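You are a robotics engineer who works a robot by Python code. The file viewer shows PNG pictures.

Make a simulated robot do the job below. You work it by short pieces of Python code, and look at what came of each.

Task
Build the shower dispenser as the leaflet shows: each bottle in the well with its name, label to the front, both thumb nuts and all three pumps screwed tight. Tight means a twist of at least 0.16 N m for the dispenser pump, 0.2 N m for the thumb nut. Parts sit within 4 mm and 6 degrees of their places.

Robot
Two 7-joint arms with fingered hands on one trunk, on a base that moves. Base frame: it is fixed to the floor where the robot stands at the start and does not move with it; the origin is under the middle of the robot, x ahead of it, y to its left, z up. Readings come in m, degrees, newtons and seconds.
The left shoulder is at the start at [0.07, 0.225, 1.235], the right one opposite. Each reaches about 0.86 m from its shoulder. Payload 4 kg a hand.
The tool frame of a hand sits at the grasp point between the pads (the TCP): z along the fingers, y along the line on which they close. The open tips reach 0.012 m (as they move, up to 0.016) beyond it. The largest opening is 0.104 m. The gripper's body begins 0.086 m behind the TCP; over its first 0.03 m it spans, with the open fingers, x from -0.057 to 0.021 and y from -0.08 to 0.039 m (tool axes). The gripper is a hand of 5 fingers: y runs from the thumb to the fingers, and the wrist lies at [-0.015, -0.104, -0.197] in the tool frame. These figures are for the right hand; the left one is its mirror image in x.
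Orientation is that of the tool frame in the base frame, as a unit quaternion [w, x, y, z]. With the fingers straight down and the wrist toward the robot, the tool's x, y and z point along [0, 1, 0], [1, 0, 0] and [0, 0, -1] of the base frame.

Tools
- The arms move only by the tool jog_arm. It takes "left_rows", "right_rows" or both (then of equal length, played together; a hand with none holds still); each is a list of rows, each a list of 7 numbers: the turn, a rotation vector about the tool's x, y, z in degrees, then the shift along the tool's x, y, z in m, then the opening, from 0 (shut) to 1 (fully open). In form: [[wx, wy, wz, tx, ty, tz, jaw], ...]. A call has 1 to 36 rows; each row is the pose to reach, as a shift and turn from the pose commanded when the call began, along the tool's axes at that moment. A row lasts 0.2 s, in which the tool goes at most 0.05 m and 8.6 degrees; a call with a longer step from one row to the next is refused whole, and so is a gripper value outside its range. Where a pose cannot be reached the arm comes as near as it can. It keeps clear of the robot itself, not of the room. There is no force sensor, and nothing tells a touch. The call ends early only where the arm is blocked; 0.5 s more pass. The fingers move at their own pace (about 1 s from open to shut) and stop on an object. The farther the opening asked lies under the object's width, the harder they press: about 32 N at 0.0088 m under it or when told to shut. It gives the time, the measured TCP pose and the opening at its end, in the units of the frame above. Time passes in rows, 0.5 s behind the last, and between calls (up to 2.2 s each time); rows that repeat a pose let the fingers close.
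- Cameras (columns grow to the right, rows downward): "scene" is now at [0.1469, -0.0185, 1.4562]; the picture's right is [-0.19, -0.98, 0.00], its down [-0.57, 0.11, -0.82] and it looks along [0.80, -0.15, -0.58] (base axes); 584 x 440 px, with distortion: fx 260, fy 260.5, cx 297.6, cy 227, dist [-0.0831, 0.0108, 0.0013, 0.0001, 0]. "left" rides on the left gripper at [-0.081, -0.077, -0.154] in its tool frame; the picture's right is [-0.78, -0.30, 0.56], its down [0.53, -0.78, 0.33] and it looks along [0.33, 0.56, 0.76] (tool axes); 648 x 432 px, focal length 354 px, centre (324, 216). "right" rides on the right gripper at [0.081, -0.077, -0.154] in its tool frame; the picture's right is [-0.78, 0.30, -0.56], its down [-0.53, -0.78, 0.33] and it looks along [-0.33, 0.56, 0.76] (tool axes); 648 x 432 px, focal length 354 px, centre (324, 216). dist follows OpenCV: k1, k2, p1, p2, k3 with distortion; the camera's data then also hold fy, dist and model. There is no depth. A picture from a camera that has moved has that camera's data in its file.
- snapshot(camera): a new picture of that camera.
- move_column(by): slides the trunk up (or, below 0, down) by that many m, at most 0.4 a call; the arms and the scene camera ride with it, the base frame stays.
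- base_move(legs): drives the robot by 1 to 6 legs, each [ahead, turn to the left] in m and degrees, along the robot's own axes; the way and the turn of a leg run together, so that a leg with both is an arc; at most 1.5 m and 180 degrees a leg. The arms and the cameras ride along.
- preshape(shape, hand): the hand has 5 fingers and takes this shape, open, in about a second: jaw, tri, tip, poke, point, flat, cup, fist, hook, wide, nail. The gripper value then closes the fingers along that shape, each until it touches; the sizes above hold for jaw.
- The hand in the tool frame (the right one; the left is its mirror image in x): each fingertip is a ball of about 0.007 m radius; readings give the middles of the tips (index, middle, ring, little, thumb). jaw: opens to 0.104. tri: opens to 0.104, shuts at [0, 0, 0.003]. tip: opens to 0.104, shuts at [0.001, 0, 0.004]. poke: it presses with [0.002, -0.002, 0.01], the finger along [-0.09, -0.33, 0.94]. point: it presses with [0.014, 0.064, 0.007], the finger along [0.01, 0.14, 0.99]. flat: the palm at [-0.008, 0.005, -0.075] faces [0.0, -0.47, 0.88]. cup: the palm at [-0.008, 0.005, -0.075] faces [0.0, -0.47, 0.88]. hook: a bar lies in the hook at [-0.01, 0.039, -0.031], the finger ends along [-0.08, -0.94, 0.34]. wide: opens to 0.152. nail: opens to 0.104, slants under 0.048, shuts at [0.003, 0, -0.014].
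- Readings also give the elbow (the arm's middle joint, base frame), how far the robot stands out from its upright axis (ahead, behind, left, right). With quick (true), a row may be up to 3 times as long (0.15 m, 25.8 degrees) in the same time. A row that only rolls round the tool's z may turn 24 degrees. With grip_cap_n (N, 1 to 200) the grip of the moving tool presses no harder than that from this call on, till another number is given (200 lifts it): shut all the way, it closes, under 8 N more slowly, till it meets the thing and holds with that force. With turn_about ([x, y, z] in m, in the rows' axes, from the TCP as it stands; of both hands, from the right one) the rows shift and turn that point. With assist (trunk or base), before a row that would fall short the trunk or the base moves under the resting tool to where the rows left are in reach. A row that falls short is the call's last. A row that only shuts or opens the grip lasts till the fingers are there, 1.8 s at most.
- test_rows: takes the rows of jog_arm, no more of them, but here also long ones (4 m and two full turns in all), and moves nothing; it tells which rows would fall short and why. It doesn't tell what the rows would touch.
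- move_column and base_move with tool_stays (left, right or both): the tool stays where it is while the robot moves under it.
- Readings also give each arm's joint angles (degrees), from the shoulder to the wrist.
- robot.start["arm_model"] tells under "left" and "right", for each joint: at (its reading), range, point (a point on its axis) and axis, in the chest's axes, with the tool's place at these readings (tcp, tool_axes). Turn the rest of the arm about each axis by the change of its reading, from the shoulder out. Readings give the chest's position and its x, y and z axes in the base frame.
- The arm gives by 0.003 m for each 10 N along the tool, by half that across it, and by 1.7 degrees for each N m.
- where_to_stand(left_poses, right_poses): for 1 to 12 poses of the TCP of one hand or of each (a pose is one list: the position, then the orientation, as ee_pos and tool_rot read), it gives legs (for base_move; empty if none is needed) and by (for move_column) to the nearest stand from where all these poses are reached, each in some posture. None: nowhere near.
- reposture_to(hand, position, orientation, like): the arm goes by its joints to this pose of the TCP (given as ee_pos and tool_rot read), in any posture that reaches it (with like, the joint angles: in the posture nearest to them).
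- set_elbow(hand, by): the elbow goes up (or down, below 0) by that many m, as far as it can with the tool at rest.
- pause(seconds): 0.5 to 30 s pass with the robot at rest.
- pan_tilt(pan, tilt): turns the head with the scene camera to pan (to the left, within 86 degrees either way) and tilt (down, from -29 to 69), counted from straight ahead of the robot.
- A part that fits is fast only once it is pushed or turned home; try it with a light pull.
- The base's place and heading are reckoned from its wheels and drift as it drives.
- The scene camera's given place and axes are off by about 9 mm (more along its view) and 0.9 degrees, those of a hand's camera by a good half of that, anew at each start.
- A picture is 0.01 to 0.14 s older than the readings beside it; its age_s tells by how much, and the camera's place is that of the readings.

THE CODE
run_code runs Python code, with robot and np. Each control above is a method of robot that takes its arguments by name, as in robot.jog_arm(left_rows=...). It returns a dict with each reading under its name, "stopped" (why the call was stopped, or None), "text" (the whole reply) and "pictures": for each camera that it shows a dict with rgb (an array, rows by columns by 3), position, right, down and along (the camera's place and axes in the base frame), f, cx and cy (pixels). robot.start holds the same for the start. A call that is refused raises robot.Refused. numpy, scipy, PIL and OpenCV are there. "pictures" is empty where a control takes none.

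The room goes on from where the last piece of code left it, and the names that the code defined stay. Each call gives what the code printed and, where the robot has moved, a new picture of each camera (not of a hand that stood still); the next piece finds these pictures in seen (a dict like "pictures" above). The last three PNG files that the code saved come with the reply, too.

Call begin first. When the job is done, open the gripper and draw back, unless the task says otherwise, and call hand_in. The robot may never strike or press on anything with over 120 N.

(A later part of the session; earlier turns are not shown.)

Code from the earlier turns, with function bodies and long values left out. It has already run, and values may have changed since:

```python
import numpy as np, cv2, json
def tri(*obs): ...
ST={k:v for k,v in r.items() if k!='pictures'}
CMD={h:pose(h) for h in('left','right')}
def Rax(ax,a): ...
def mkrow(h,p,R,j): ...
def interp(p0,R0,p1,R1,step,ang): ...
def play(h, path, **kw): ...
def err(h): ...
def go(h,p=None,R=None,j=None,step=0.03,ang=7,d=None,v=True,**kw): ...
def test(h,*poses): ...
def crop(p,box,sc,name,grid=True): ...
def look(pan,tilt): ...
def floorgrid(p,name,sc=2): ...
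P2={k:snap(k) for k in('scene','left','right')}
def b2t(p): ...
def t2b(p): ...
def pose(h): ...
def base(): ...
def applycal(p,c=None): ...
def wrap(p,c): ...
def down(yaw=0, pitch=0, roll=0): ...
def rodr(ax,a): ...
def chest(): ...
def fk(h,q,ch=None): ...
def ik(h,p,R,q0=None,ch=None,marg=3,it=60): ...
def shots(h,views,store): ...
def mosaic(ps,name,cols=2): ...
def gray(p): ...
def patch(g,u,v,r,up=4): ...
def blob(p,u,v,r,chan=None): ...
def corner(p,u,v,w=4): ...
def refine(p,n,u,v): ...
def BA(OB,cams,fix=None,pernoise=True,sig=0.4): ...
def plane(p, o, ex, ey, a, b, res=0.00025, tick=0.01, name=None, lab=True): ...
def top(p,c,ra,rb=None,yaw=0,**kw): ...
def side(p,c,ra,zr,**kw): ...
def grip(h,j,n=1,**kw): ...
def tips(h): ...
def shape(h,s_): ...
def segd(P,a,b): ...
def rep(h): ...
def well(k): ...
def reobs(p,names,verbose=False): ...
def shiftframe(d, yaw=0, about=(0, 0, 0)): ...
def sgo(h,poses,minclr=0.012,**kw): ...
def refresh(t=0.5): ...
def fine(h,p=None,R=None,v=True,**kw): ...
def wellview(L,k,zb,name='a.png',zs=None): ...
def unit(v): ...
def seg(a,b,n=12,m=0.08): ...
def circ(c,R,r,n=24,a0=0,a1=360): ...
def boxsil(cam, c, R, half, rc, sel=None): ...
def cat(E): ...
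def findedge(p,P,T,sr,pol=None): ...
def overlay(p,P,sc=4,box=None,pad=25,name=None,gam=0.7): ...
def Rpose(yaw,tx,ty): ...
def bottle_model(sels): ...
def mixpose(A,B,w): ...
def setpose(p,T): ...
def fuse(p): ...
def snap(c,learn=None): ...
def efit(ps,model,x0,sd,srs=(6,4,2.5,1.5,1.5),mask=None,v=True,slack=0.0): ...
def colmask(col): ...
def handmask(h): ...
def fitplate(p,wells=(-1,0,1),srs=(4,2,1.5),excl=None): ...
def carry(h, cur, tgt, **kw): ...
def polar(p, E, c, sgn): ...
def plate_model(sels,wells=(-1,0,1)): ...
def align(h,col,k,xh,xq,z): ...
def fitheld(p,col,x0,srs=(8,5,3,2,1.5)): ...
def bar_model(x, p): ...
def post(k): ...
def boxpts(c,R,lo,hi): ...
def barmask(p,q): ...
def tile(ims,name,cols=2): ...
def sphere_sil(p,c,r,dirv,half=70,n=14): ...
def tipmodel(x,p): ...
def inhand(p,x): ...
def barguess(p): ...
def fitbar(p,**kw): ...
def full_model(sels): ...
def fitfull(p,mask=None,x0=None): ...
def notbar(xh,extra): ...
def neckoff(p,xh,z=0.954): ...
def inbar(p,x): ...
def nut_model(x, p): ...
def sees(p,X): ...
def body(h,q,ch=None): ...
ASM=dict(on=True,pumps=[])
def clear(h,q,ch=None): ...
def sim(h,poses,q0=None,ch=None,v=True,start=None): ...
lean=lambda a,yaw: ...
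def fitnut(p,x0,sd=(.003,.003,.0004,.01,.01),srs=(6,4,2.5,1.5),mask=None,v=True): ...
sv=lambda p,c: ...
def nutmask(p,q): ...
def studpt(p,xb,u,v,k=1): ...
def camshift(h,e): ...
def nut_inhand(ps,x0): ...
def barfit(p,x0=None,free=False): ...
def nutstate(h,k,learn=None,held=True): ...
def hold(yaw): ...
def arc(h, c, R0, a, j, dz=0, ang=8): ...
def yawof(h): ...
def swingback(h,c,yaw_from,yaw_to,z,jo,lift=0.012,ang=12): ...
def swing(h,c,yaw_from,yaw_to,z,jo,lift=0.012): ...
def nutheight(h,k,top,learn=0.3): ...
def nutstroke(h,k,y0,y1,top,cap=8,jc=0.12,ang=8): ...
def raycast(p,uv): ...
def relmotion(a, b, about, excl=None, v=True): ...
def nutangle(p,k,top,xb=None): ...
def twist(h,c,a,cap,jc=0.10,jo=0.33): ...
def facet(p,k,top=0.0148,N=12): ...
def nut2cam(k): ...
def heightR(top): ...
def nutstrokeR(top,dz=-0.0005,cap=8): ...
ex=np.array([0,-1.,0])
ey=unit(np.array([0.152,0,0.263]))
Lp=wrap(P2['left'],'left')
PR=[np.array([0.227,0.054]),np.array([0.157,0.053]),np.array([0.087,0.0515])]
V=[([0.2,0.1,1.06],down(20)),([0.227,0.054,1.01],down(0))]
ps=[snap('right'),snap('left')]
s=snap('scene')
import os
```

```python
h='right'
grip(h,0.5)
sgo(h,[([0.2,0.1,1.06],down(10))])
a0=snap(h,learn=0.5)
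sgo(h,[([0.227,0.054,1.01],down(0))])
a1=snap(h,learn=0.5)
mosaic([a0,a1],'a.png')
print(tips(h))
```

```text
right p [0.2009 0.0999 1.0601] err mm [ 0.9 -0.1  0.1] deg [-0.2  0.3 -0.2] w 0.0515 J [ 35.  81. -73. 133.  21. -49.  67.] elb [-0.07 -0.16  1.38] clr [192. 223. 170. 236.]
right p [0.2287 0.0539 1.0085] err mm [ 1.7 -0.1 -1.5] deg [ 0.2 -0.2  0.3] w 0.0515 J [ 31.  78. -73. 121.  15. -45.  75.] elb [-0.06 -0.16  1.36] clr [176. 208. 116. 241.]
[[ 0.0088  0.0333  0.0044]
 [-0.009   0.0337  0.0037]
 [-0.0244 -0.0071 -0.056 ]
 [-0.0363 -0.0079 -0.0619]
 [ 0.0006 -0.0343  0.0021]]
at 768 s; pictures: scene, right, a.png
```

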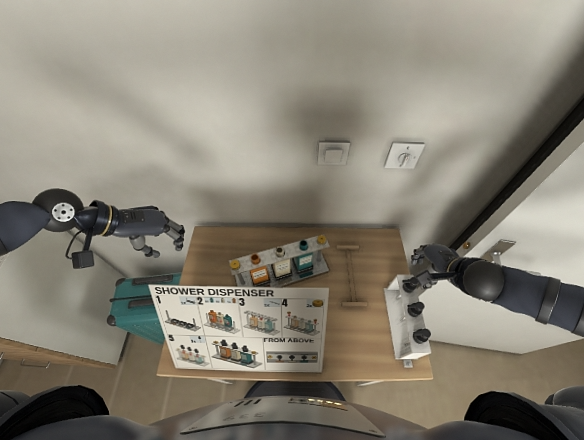

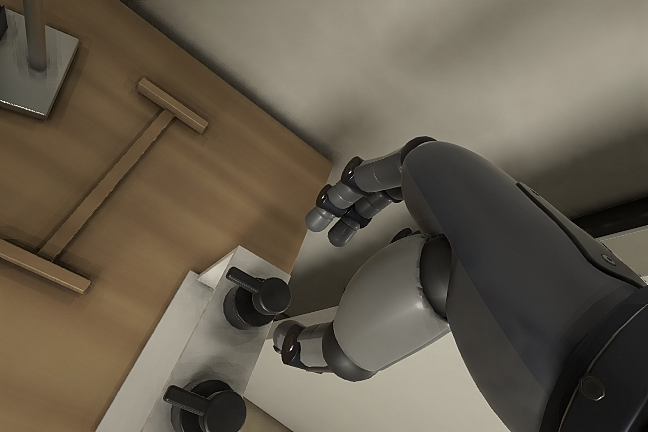

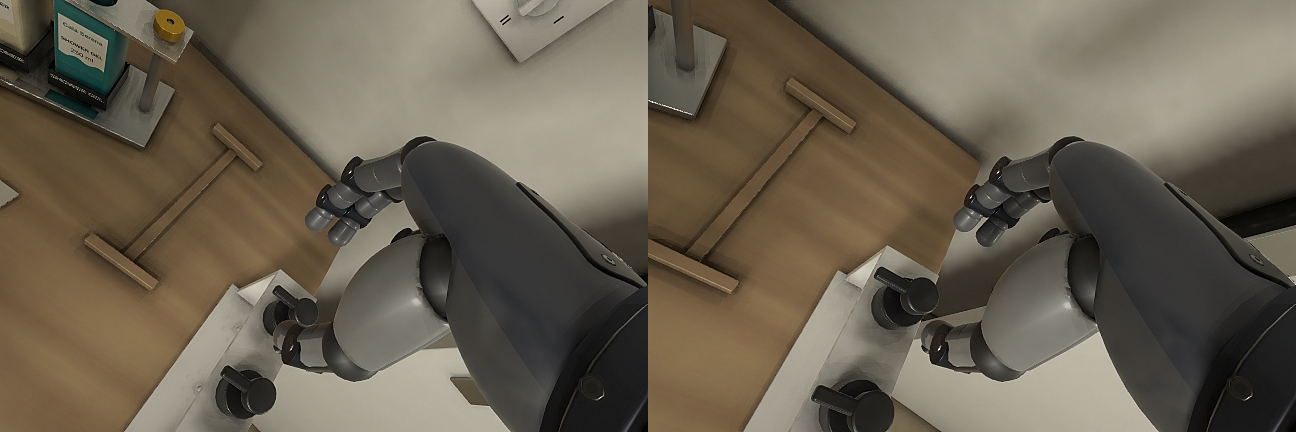

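```python
PD=dict(rc=0.016,hc=0.023,rh=0.011,h0=0.039,h1=0.051,ls=0.032,ws=0.004,zs=0.050,rt=0.0025,lt=0.1)
def cylsil(cam,c,R,r,z0,z1,n=6):
    d=R.T@(cam-c); a=np.arctan2(d[1],d[0]); b=np.arccos(min(1,r/np.hypot(*d[:2]))); E=[]
    for s in(-1,1):
        u=R@np.array([np.cos(a+s*b),np.sin(a+s*b),0])*r; E.append(seg(c+u+R[:,2]*z0,c+u+R[:,2]*z1,n))
    return E,np.degrees(a),np.degrees(b)
def pump_model(x,p,parts='chs',D=None):
    D=D or PD; c=np.array(x[:3]); R=Rpose(*x[3:6]); E=[]; cam=p['position']
    if 'c' in parts:
        e,a,b=cylsil(cam,c,R,D['rc'],0,D['hc']); E+=e
        E.append(circ(c,R,D['rc'],14,a-b,a+b)); E.append(circ(c+R[:,2]*D['hc'],R,D['rc'],14,a-b,a+b))
    if 'h' in parts:
        E.append(circ(c+R[:,2]*D['h1'],R,D['rh'],20,30,330))
    if 's' in parts:
        for s in(-1,1): E.append(seg(c+R@[0.012,s*D['ws'],D['zs']],c+R@[D['ls'],s*D['ws'],D['zs']],6))
        E.append(seg(c+R@[D['ls'],-D['ws'],D['zs']],c+R@[D['ls'],D['ws'],D['zs']],3))
    if 't' in parts:
        E+=cylsil(cam,c,R,D['rt'],-D['lt'],-0.02,12)[0]
    return cat(E)
ims=[]
for p in (a0,a1):
    P=np.vstack([pump_model([*PR[i],0.909,90,0,0],p)[0] for i in(0,1)])
    ims.append(overlay(p,P,5,gam=0.5))
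tile(ims,'a.png')
```

```text
at 768 s; pictures: a.png
```

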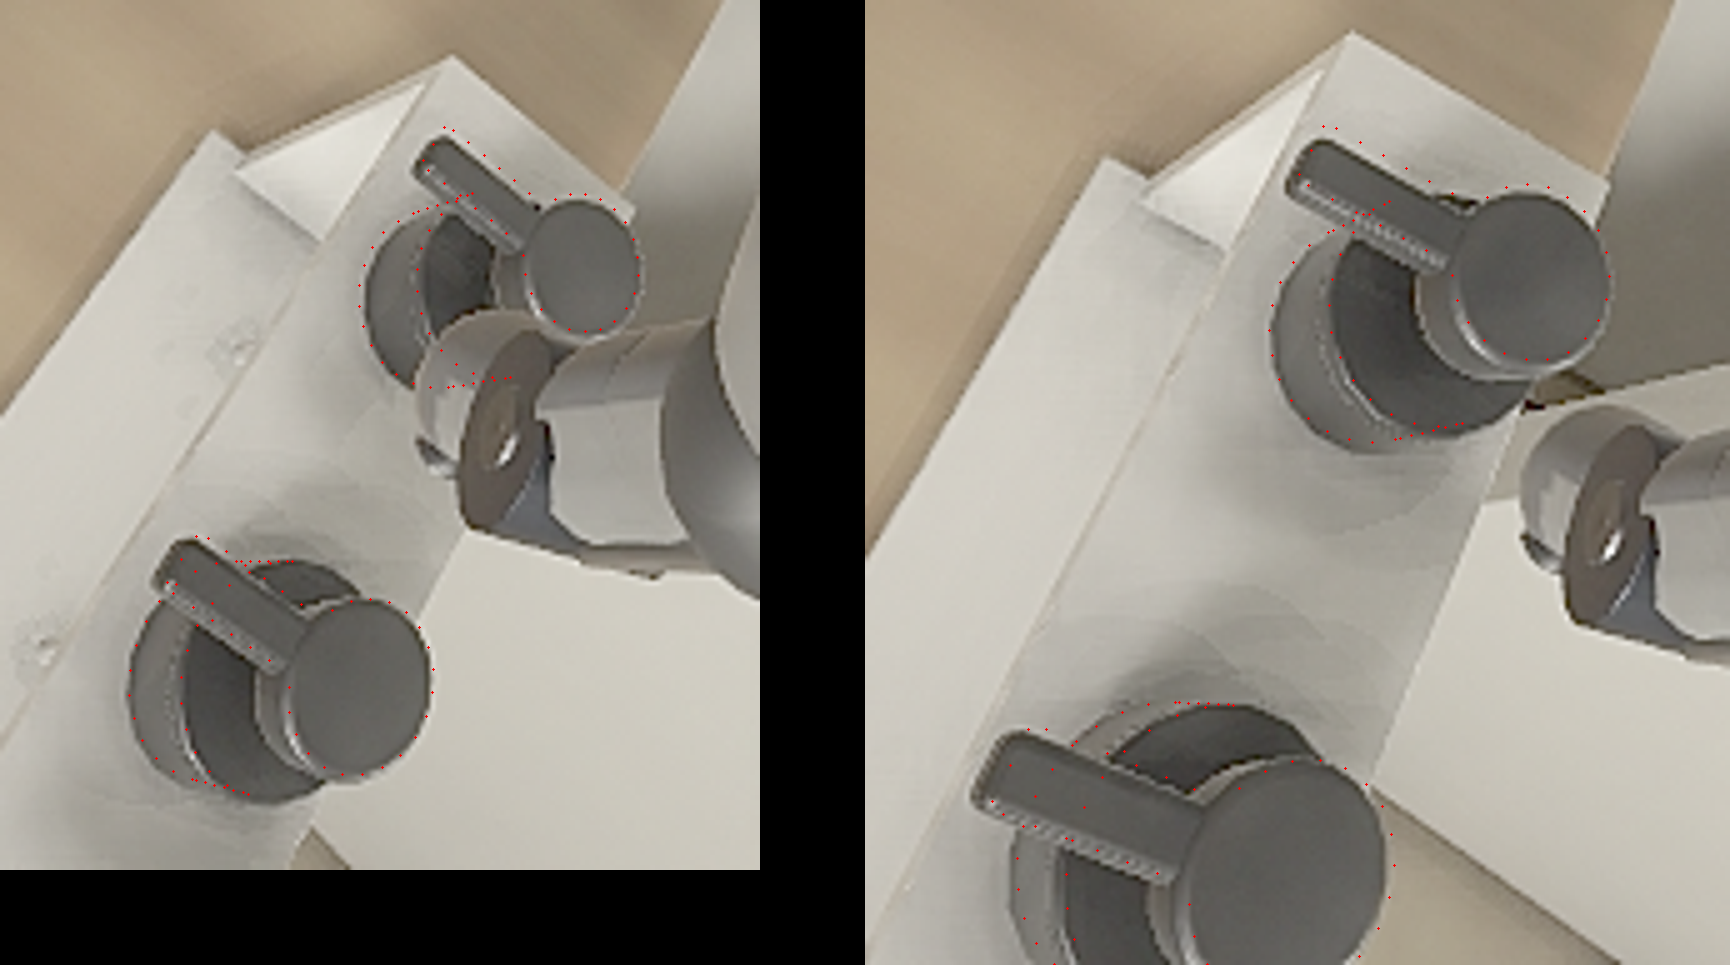

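```python
x=efit([a1],lambda x,p:pump_model(x,p),[*PR[0],0.909,90,0,0],[.003,.003,.0005,5,1,1],srs=(3,2,1.5))
grip(h,0.46)
go(h,[x[0]-0.001,x[1],0.965],step=0.015)
a2=snap(h,learn=0.5)
x2=efit([a2],lambda x,p:pump_model(x,p),x,[.003,.003,.0005,5,1,1],srs=(3,2,1.5))
overlay(a2,pump_model(x2,a2)[0],5,box=(200,180,420,400),gam=0.5,name='a.png')
print(a2['T'][0],CMD[h][0])
```

```text
fit [ 0.2262  0.0536  0.909  87.319  -0.2587  0.2021] inl 48/75 
right p [0.2242 0.0545 0.9653] err mm [-1.   1.   0.3] deg [ 0.  -0.3  0.2] w 0.0476 J [ 27.  73. -73. 115.   8. -42.  79.] elb [-0.05 -0.15  1.33] clr [156. 224. 117. 227.]
fit [ 0.2265  0.0545  0.9089 91.8693 -0.35    0.3022] inl 55/75 
[0.225  0.0541 0.9652] [0.225  0.0541 0.9652]
at 771 s; pictures: scene, right, a.png
```

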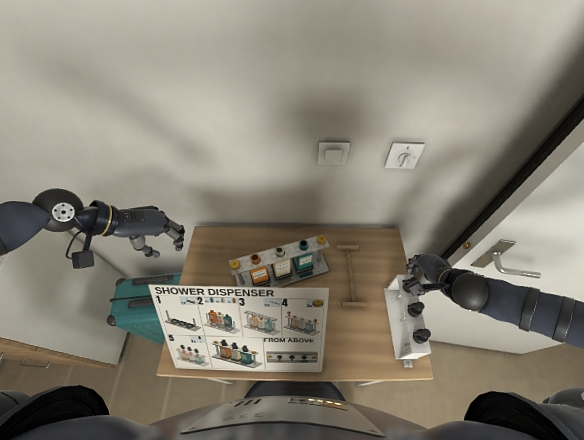

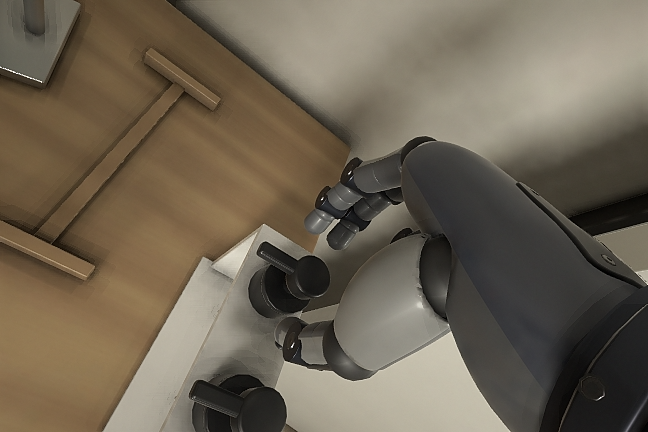

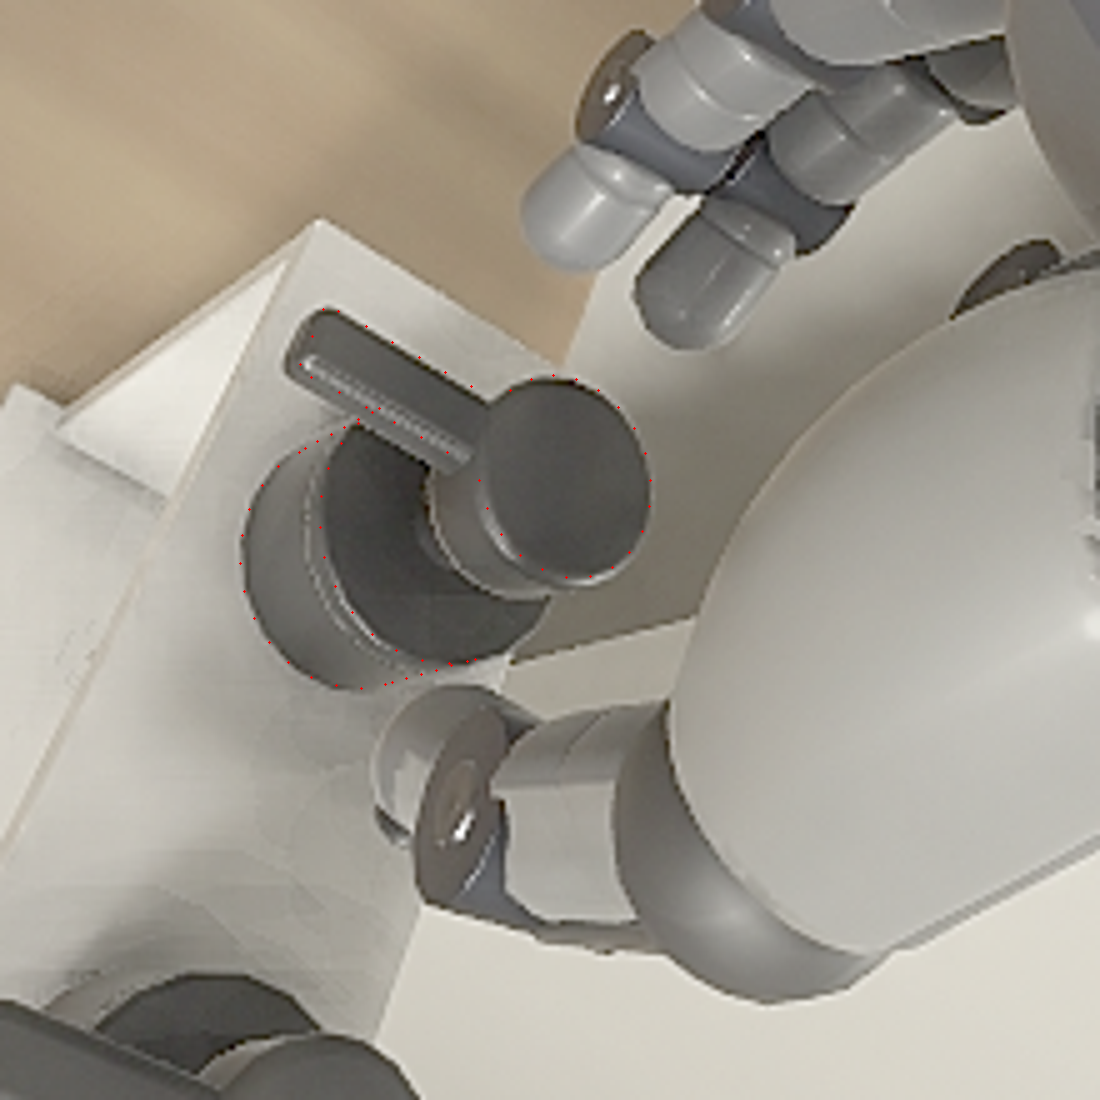

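```python
go(h,[0.2257,0.0545,0.9265],step=0.012)
a3=snap(h,learn=0.5)
grip(h,0.10,n=3,grip_cap_n=12)
a4=snap(h)
print(ST['right_width'],tips(h))
tile([crop((255*(p['rgb']/255.)**0.5).astype(np.uint8),(220,150,420,380),4,None) for p in(a3,a4)],'a.png')
```

```text
right p [0.2279 0.0532 0.9279] err mm [ 2.2 -1.3  1.4] deg [ 0.1 -0.2  0.1] w 0.0476 J [ 26.  69. -76. 109.   3. -39.  83.] elb [-0.05 -0.15  1.31] clr [147. 232. 115. 220.]
0.0262 [[ 0.0091  0.0197  0.0038]
 [-0.0087  0.02    0.004 ]
 [-0.0253 -0.0068 -0.0619]
 [-0.0358 -0.0072 -0.0685]
 [-0.0001 -0.021   0.0027]]
at 773 s; pictures: scene, right, a.png
```

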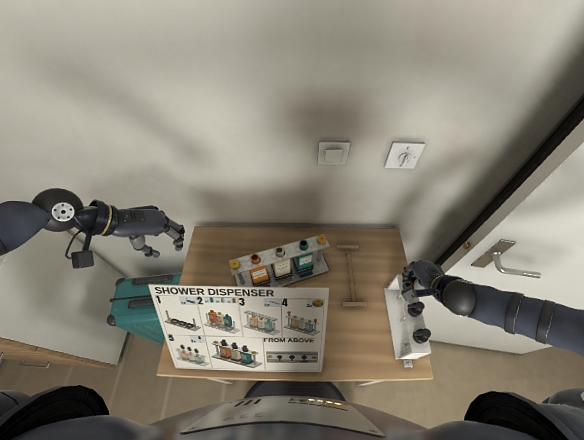

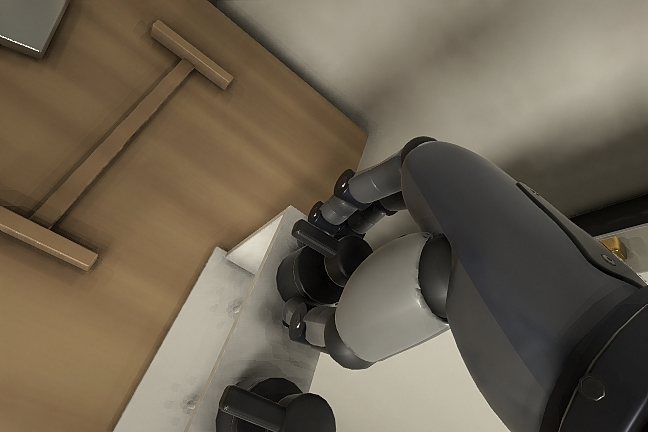

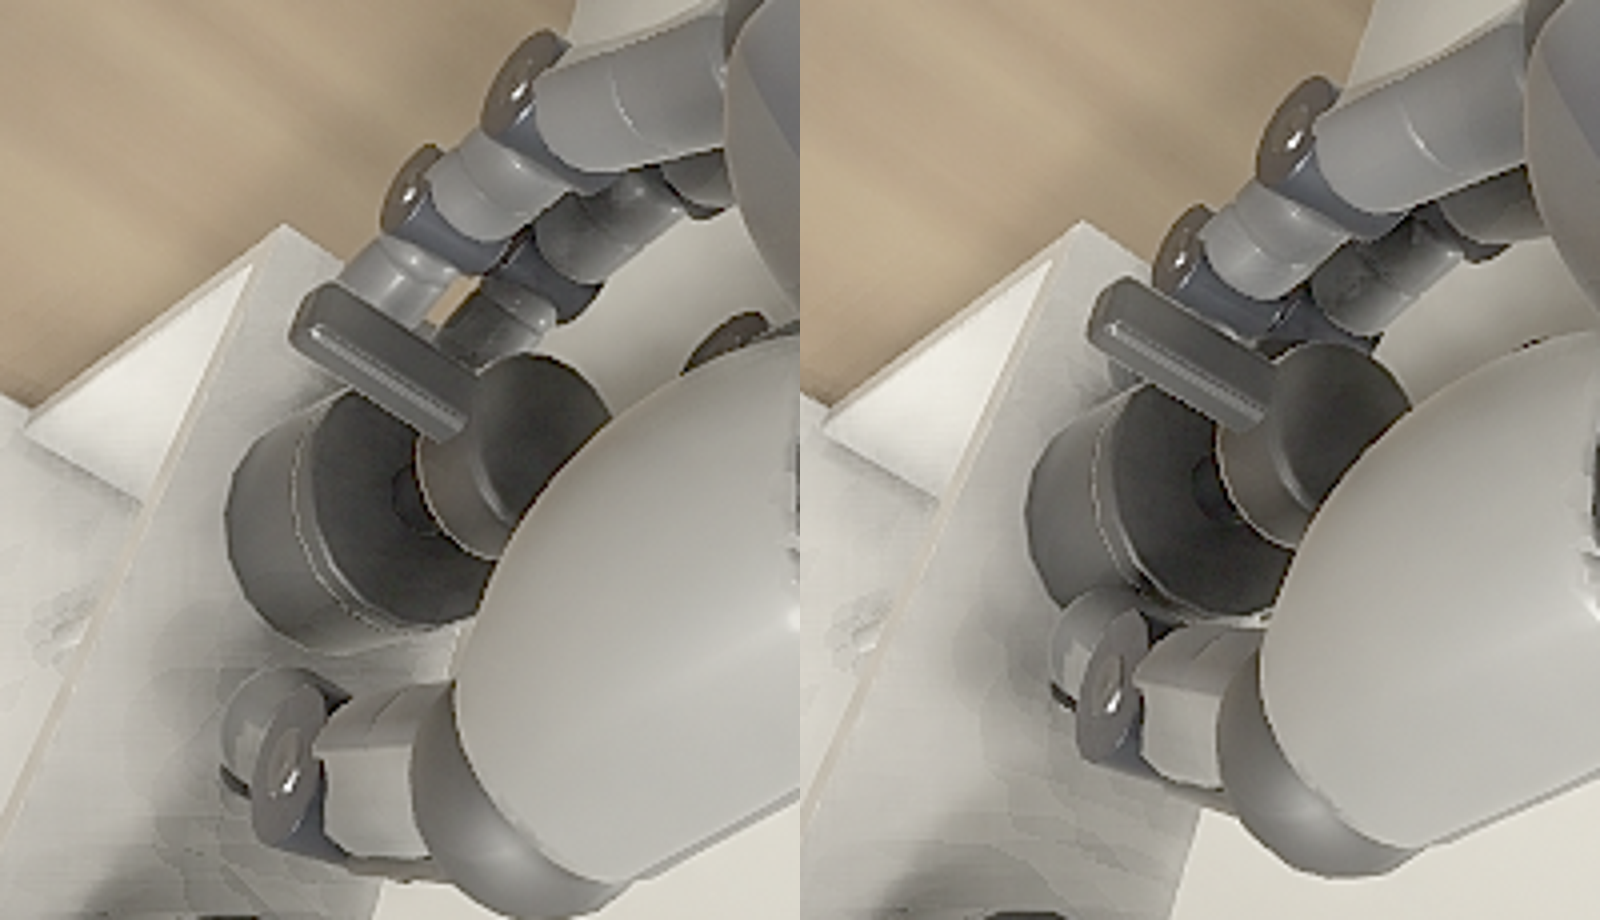

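```python
go(h,d=[0,0,0.025],step=0.006)
a5=snap(h)
print(ST['right_width'])
g=lambda p,box,sc=4,gm=0.5: crop((255*(p['rgb']/255.)**gm).astype(np.uint8),box,sc,None)
tile([g(p,(200,170,400,400)) for p in(a4,a5)],'a.png')
```

```text
right p [0.2267 0.0534 0.9523] err mm [-0.2 -0.8 -0.2] deg [ 0.1 -0.1  0. ] w 0.0262 J [ 28.  72. -76. 113.   6. -41.  81.] elb [-0.05 -0.15  1.33] clr [153. 227. 116. 224.]
0.0262
at 775 s; pictures: scene, right, a.png
```

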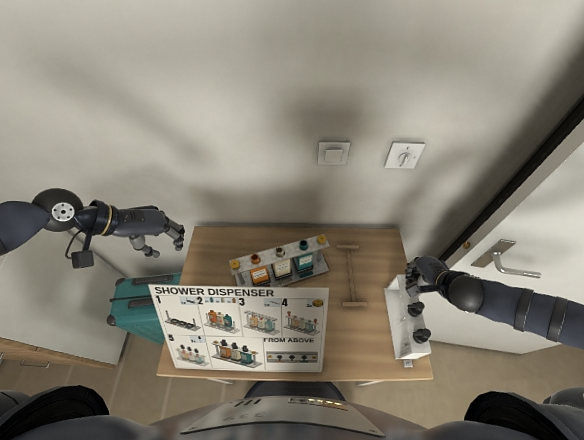

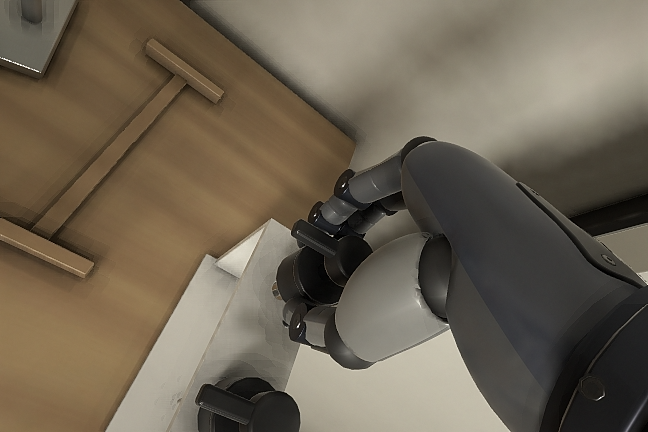

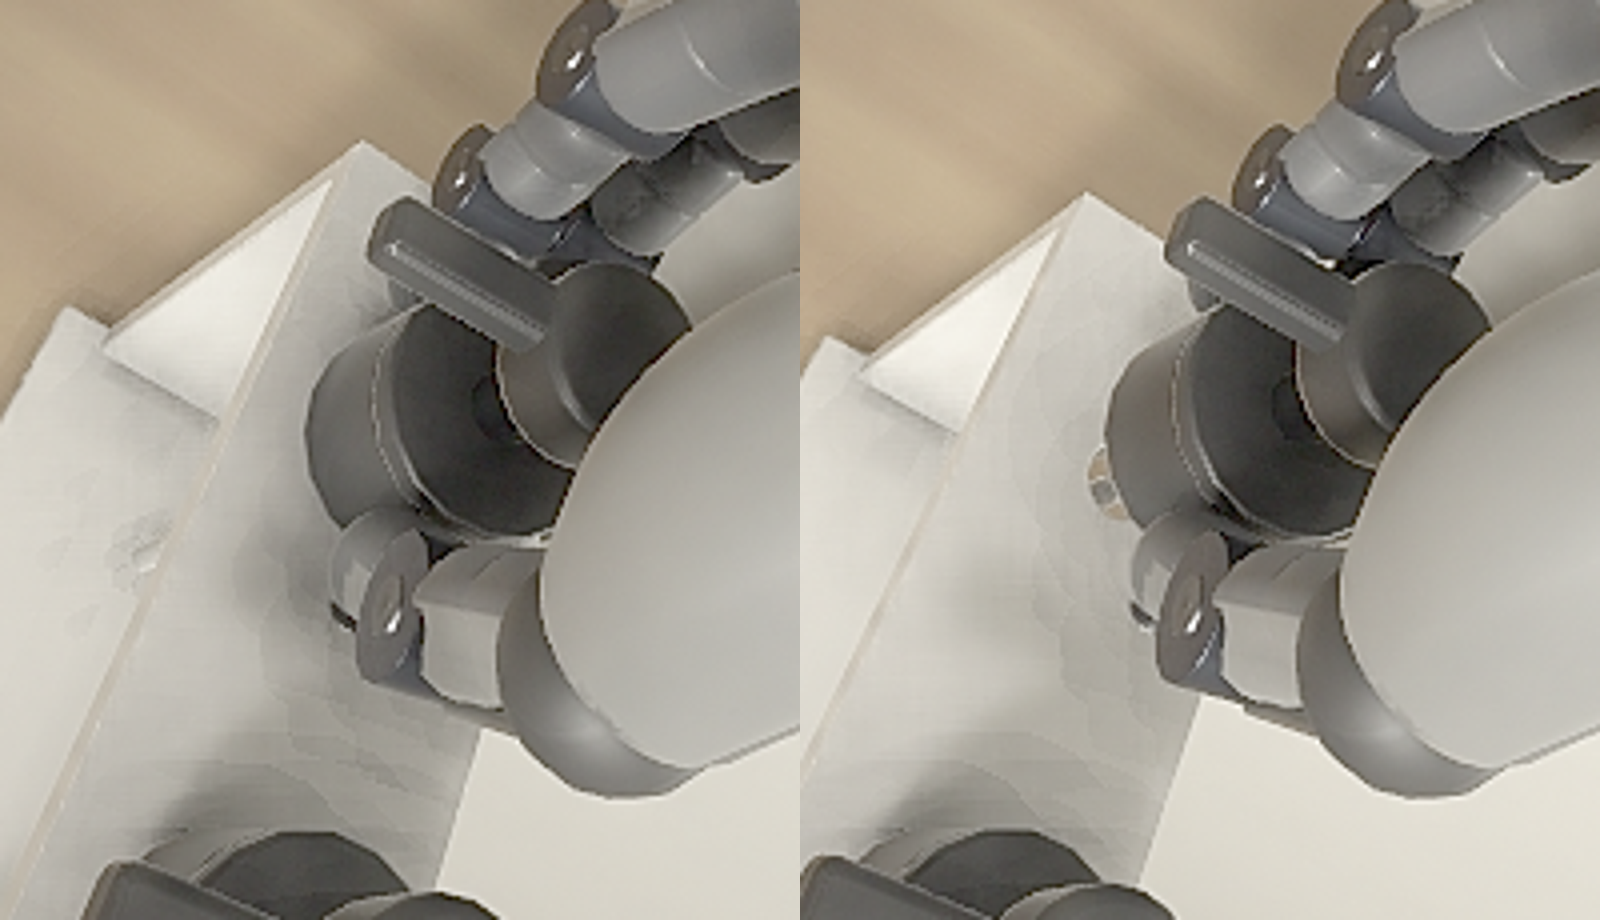

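```python
go(h,d=[0,0,0.05],step=0.012); a6=snap(h)
go(h,d=[0,0,0.075],step=0.015); a7=snap(h)
tile([g(p,(180,190,400,420)) for p in(a6,a7)],'a.png')
s=snap('scene'); g(s,(340,200,480,340),6,0.7).save('b.png')
```

```text
right p [0.2276 0.0543 1.002 ] err mm [ 0.7  0.1 -0.5] deg [-0.  -0.1  0. ] w 0.0262 J [ 31.  77. -74. 120.  14. -44.  77.] elb [-0.06 -0.16  1.35] clr [173. 210. 116. 239.]
right p [0.2292 0.0524 1.0775] err mm [ 2.3 -1.7  0. ] deg [-0.  -0.1  0. ] w 0.0262 J [ 37.  84. -69. 130.  27. -49.  69.] elb [-0.08 -0.17  1.39] clr [221. 196. 114. 278.]
at 777 s; pictures: scene, right, a.png, b.png
```

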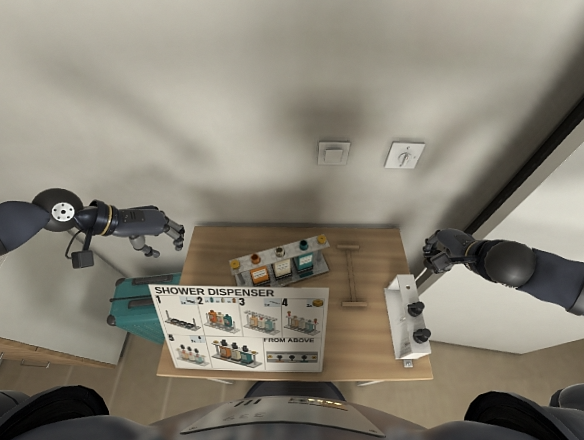

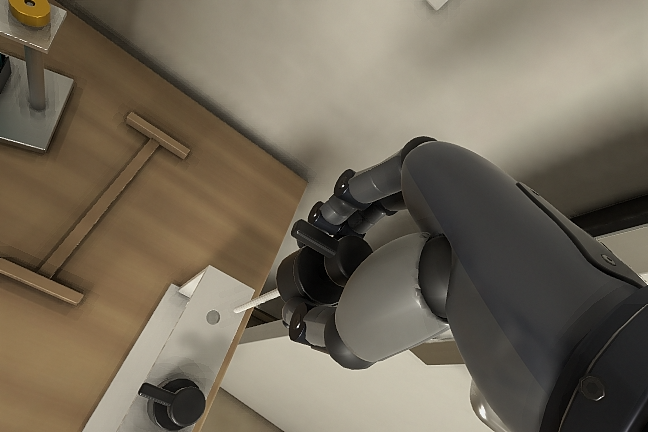

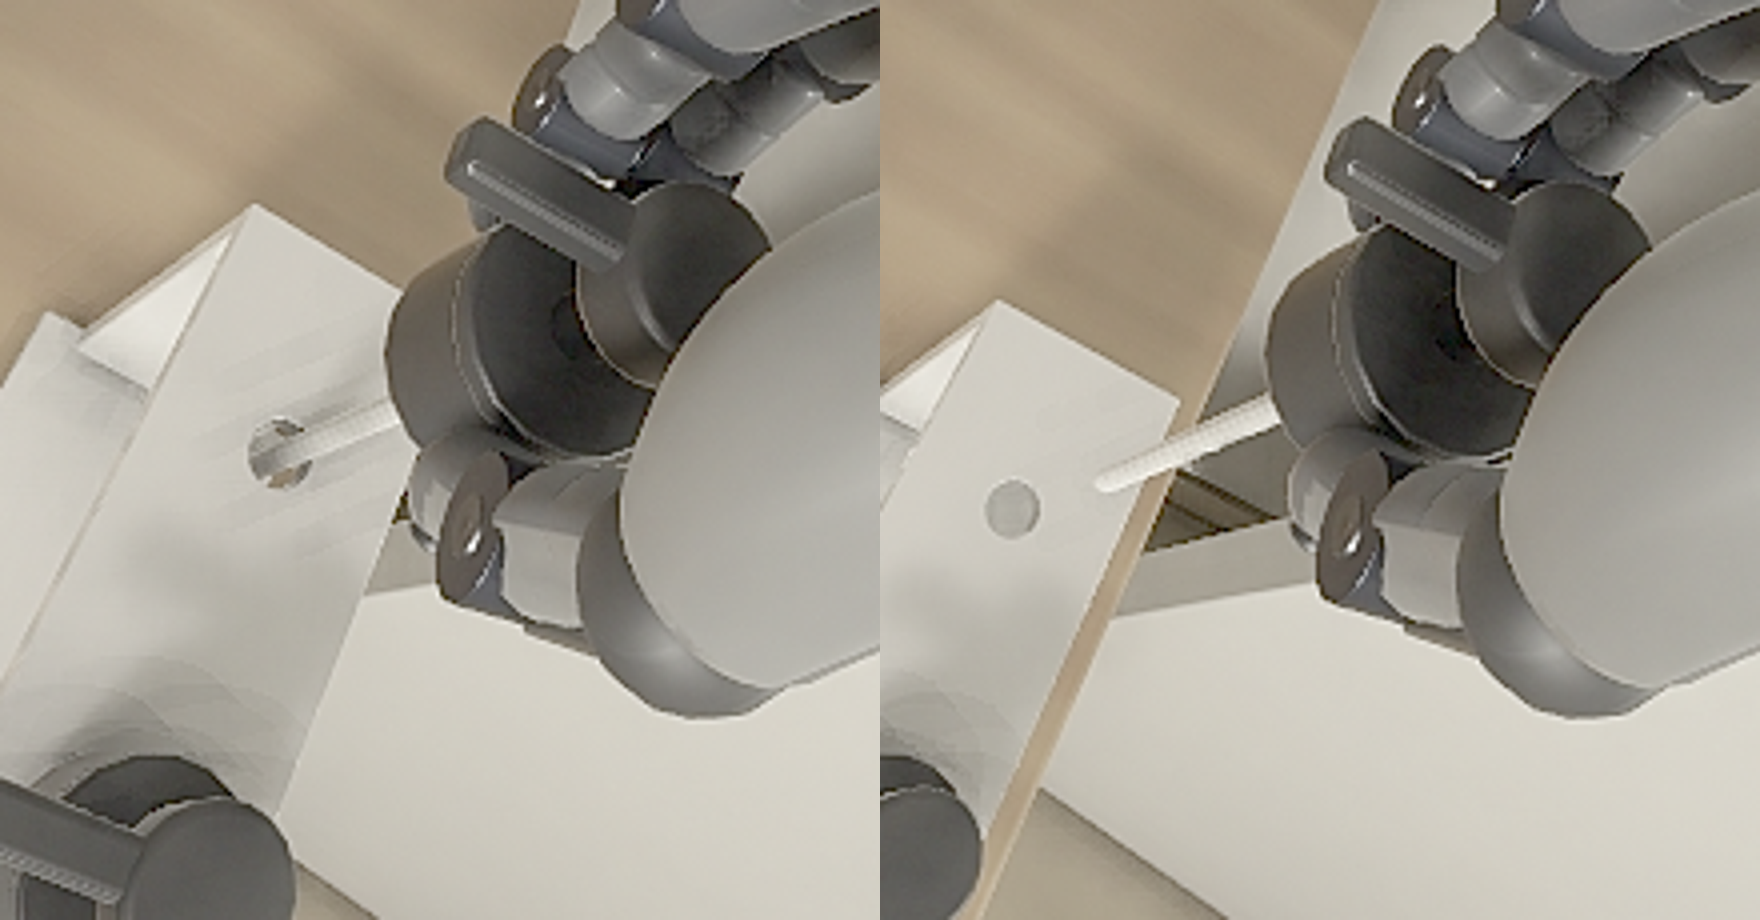

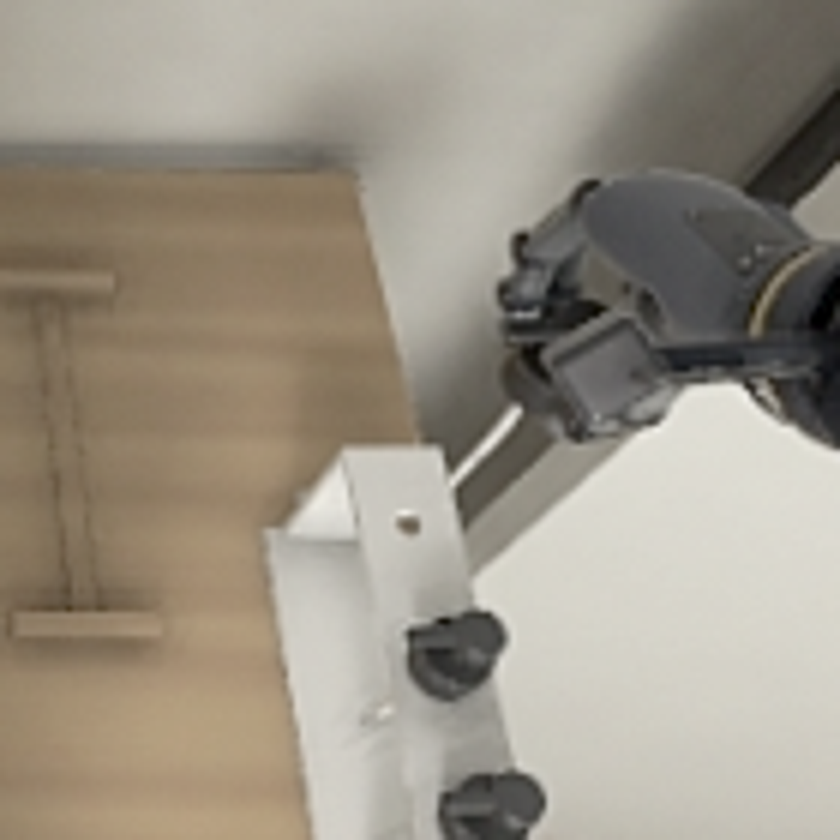

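```python
sgo('left',[([0.36,0.70,1.08],down(-75,5))])
sgo(h,[([0.25,0.12,1.11],down(8)),([0.29,0.3,1.11],down(20)),([0.294,0.502,1.10],down(30))],step=0.025)
b0=snap(h,learn=0.5); l0=snap('left',learn=0.5)
tile([g(b0,(100,100,420,420),3,0.6),g(l0,(300,0,648,320),3,0.6)],'a.png')
print(ST['right_width'])
```

```text
left p [0.3594 0.7011 1.0807] err mm [-0.6  1.1  0.7] deg [-0.1 -0.1  0.2] w 0.0355 J [  78.   58. -103.   74.  137.  -52.  -84.] elb [0.06 0.88 1.39] clr [180. 102. 757. 199.]
right p [0.2514 0.1185 1.1097] err mm [ 1.4 -1.5 -0.3] deg [-0.   0.3 -0.1] w 0.025 J [ 43.  74. -66. 131.  35. -59.  60.] elb [-0.03 -0.16  1.36] clr [194. 173. 176. 247.]
right p [0.2923 0.2987 1.11  ] err mm [ 2.3 -1.3  0. ] deg [-0.5  0.1 -0.4] w 0.025 J [ 54.  41. -72. 121.  33. -76.  57.] elb [ 0.1  -0.04  1.28] clr [105. 156. 151. 169.]
right p [0.2971 0.5034 1.1   ] err mm [3.1 1.4 0. ] deg [-0.1  0.  -0.2] w 0.025 J [ 57.   8. -79.  98.  28. -78.  55.] elb [0.17 0.13 1.26] clr [106. 166. 218. 162.]
0.025
at 785 s; pictures: scene, right, left, a.png
```

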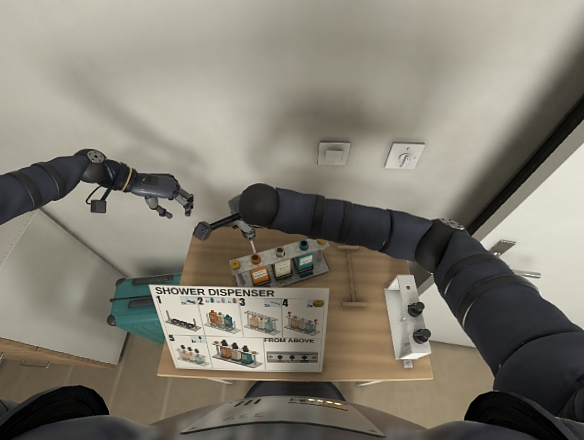

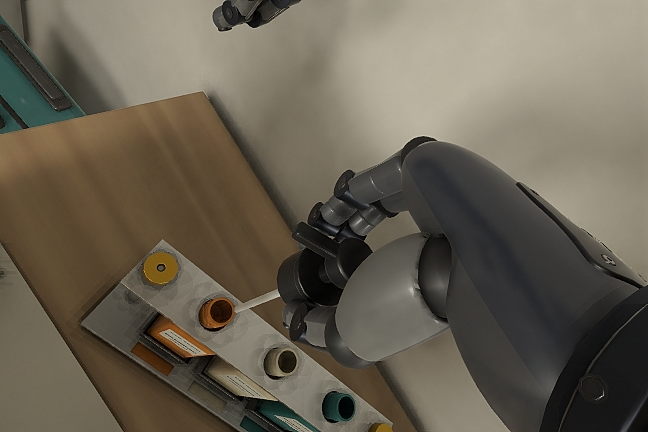

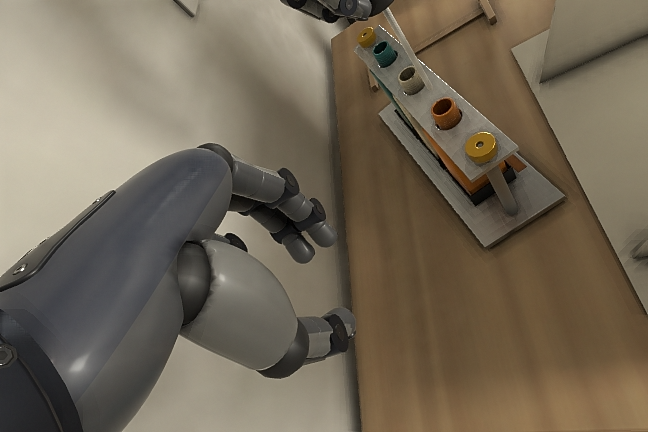

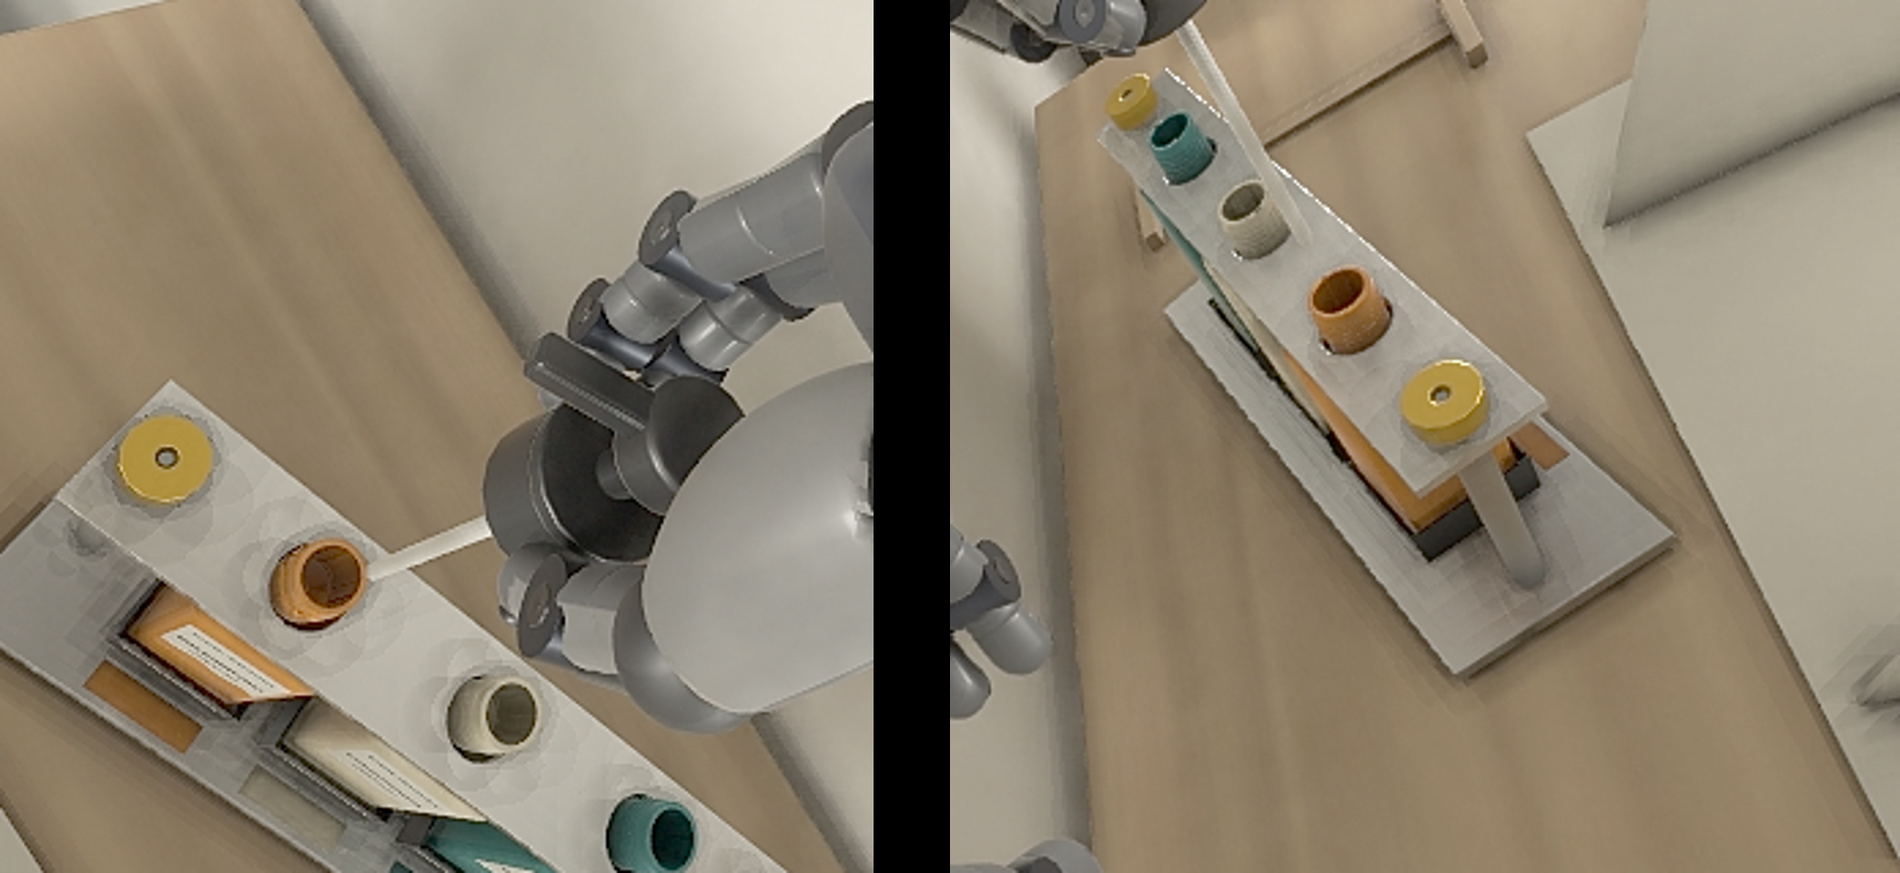

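```python
NK=[None]*3
def neck(k): return np.r_[well(k)[:2],0.954]
def neckfit(p,k,v=True):
    # rim of the neck in this picture, xy only
    def m(x,p): return circ(np.r_[x[:2],0.954],np.eye(3),0.0092,30)
    x=efit([p],m,neck(k)[:2],[.002,.002],srs=(3,2,1.5),v=False)
    if v: print(p['cam'],k,'neck off mm',((x-neck(k)[:2])*1000).round(1))
    return np.r_[x,0.954]
ims=[]
for p in(b0,l0):
    P=np.vstack([circ(neck(k),np.eye(3),0.0092,20)[0] for k in(1,0,-1)])
    ims.append(overlay(p,P,5,pad=20))
    for k in(1,0,-1): neckfit(p,k)
tile(ims,'a.png')
tp=tri([(b0,(100+367/3,100+573/3)),(l0,(300+(1303-950)/3,243/3))]) if False else None
```

```text
right 1 neck off mm [-0.2  1.1]
right 0 neck off mm [-0.4  1. ]
right -1 neck off mm [-1.1  0.3]
left 1 neck off mm [-0.6  0.6]
left 0 neck off mm [-1.4  1.3]
left -1 neck off mm [-2.6  1.3]
at 785 s; pictures: a.png
```

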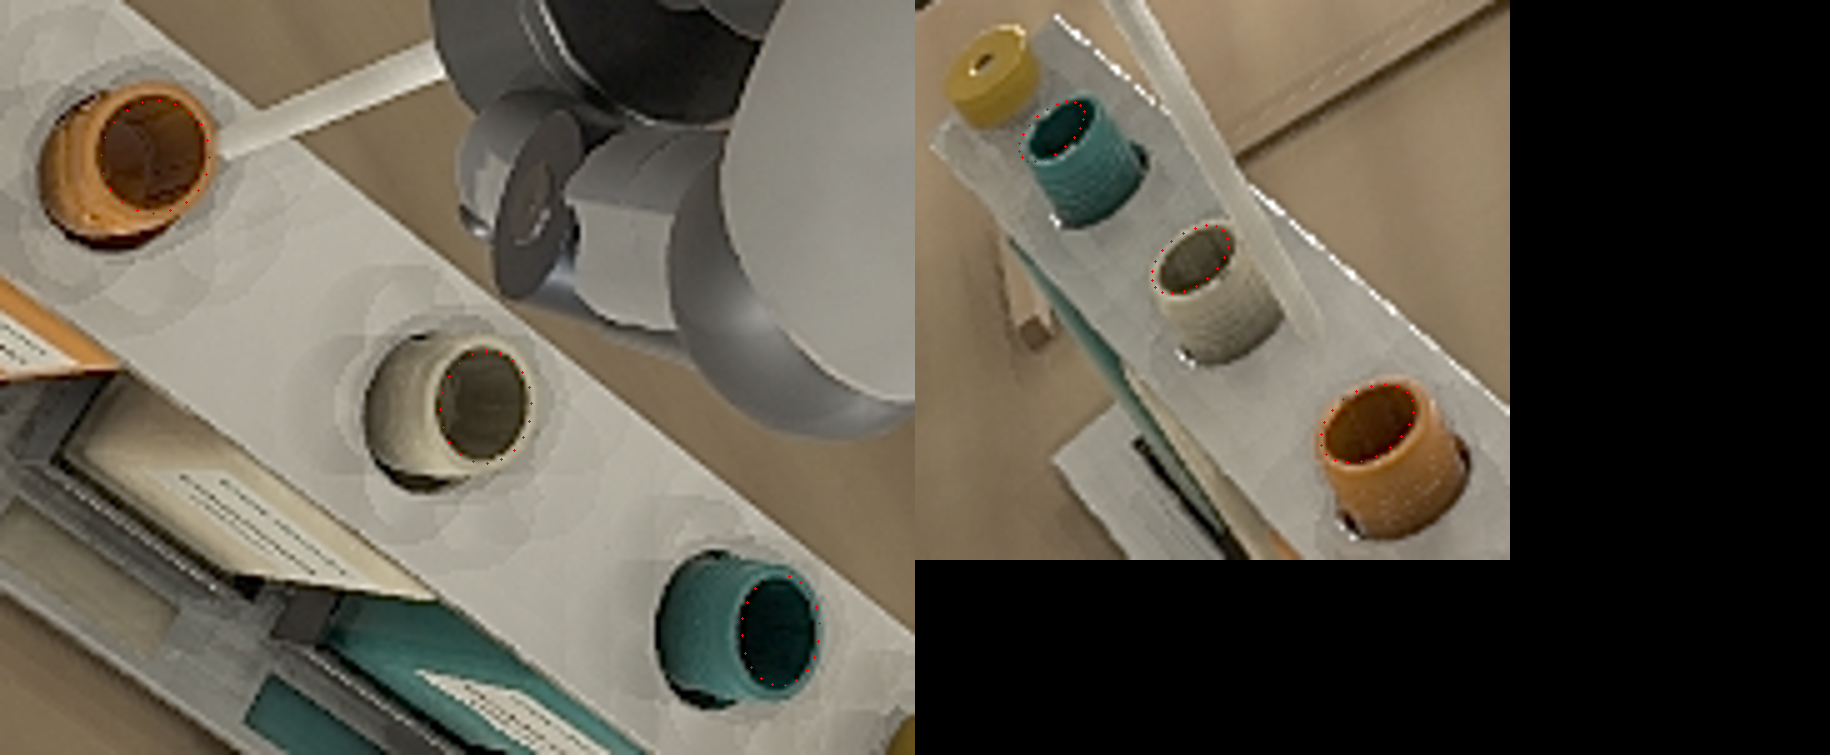

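```python
T1,e=tri((b0,100+371/3,100+572/3),(l0,300+(1301-950)/3,238/3)); print(T1,e, 'TCP',b0['T'][0])
def pm(x,p):
    D=dict(PD,lt=0.1)
    if p['cam']=='left': return cat(cylsil(p['position'],np.array(x[:3]),Rpose(*x[3:6]),0.0025,-0.098,-0.015,20)[0])
    c=np.array(x[:3]); R=Rpose(*x[3:6]); e,a,b=cylsil(p['position'],c,R,0.016,0,0.021)
    E=cylsil(p['position'],c,R,0.0025,-0.095,-0.035,14)[0]+[circ(c,R,0.016,14,a-b,a+b)]+e
    return cat(E+[pump_model(x,p,'s')])
x0=np.r_[b0['T'][0]+[0,0,-0.0175],120,0,0]
xp=efit([b0,l0],pm,x0,[.003,.003,.001,5,3,3],srs=(5,3,2,1.5),mask=lambda p,q: handmask('right')(p,q) if p['cam']=='right' else True)
tile([overlay(p,pm(xp,p)[0],5,pad=20) for p in(b0,l0)],'a.png')
print('tip',xp[:3]-0.1*Rpose(*xp[3:])[:,2],'neck',neck(1))
```

```text
[0.2917 0.5183 1.0086] [0.0075 0.0075] TCP [0.2951 0.5025 1.0999]
fit [  0.2954   0.5025   1.0824 122.5586  -1.3452   0.1269] inl 79/109 
tip [0.2952 0.5001 0.9824] neck [0.2943 0.5024 0.954 ]
at 785 s; pictures: a.png
```

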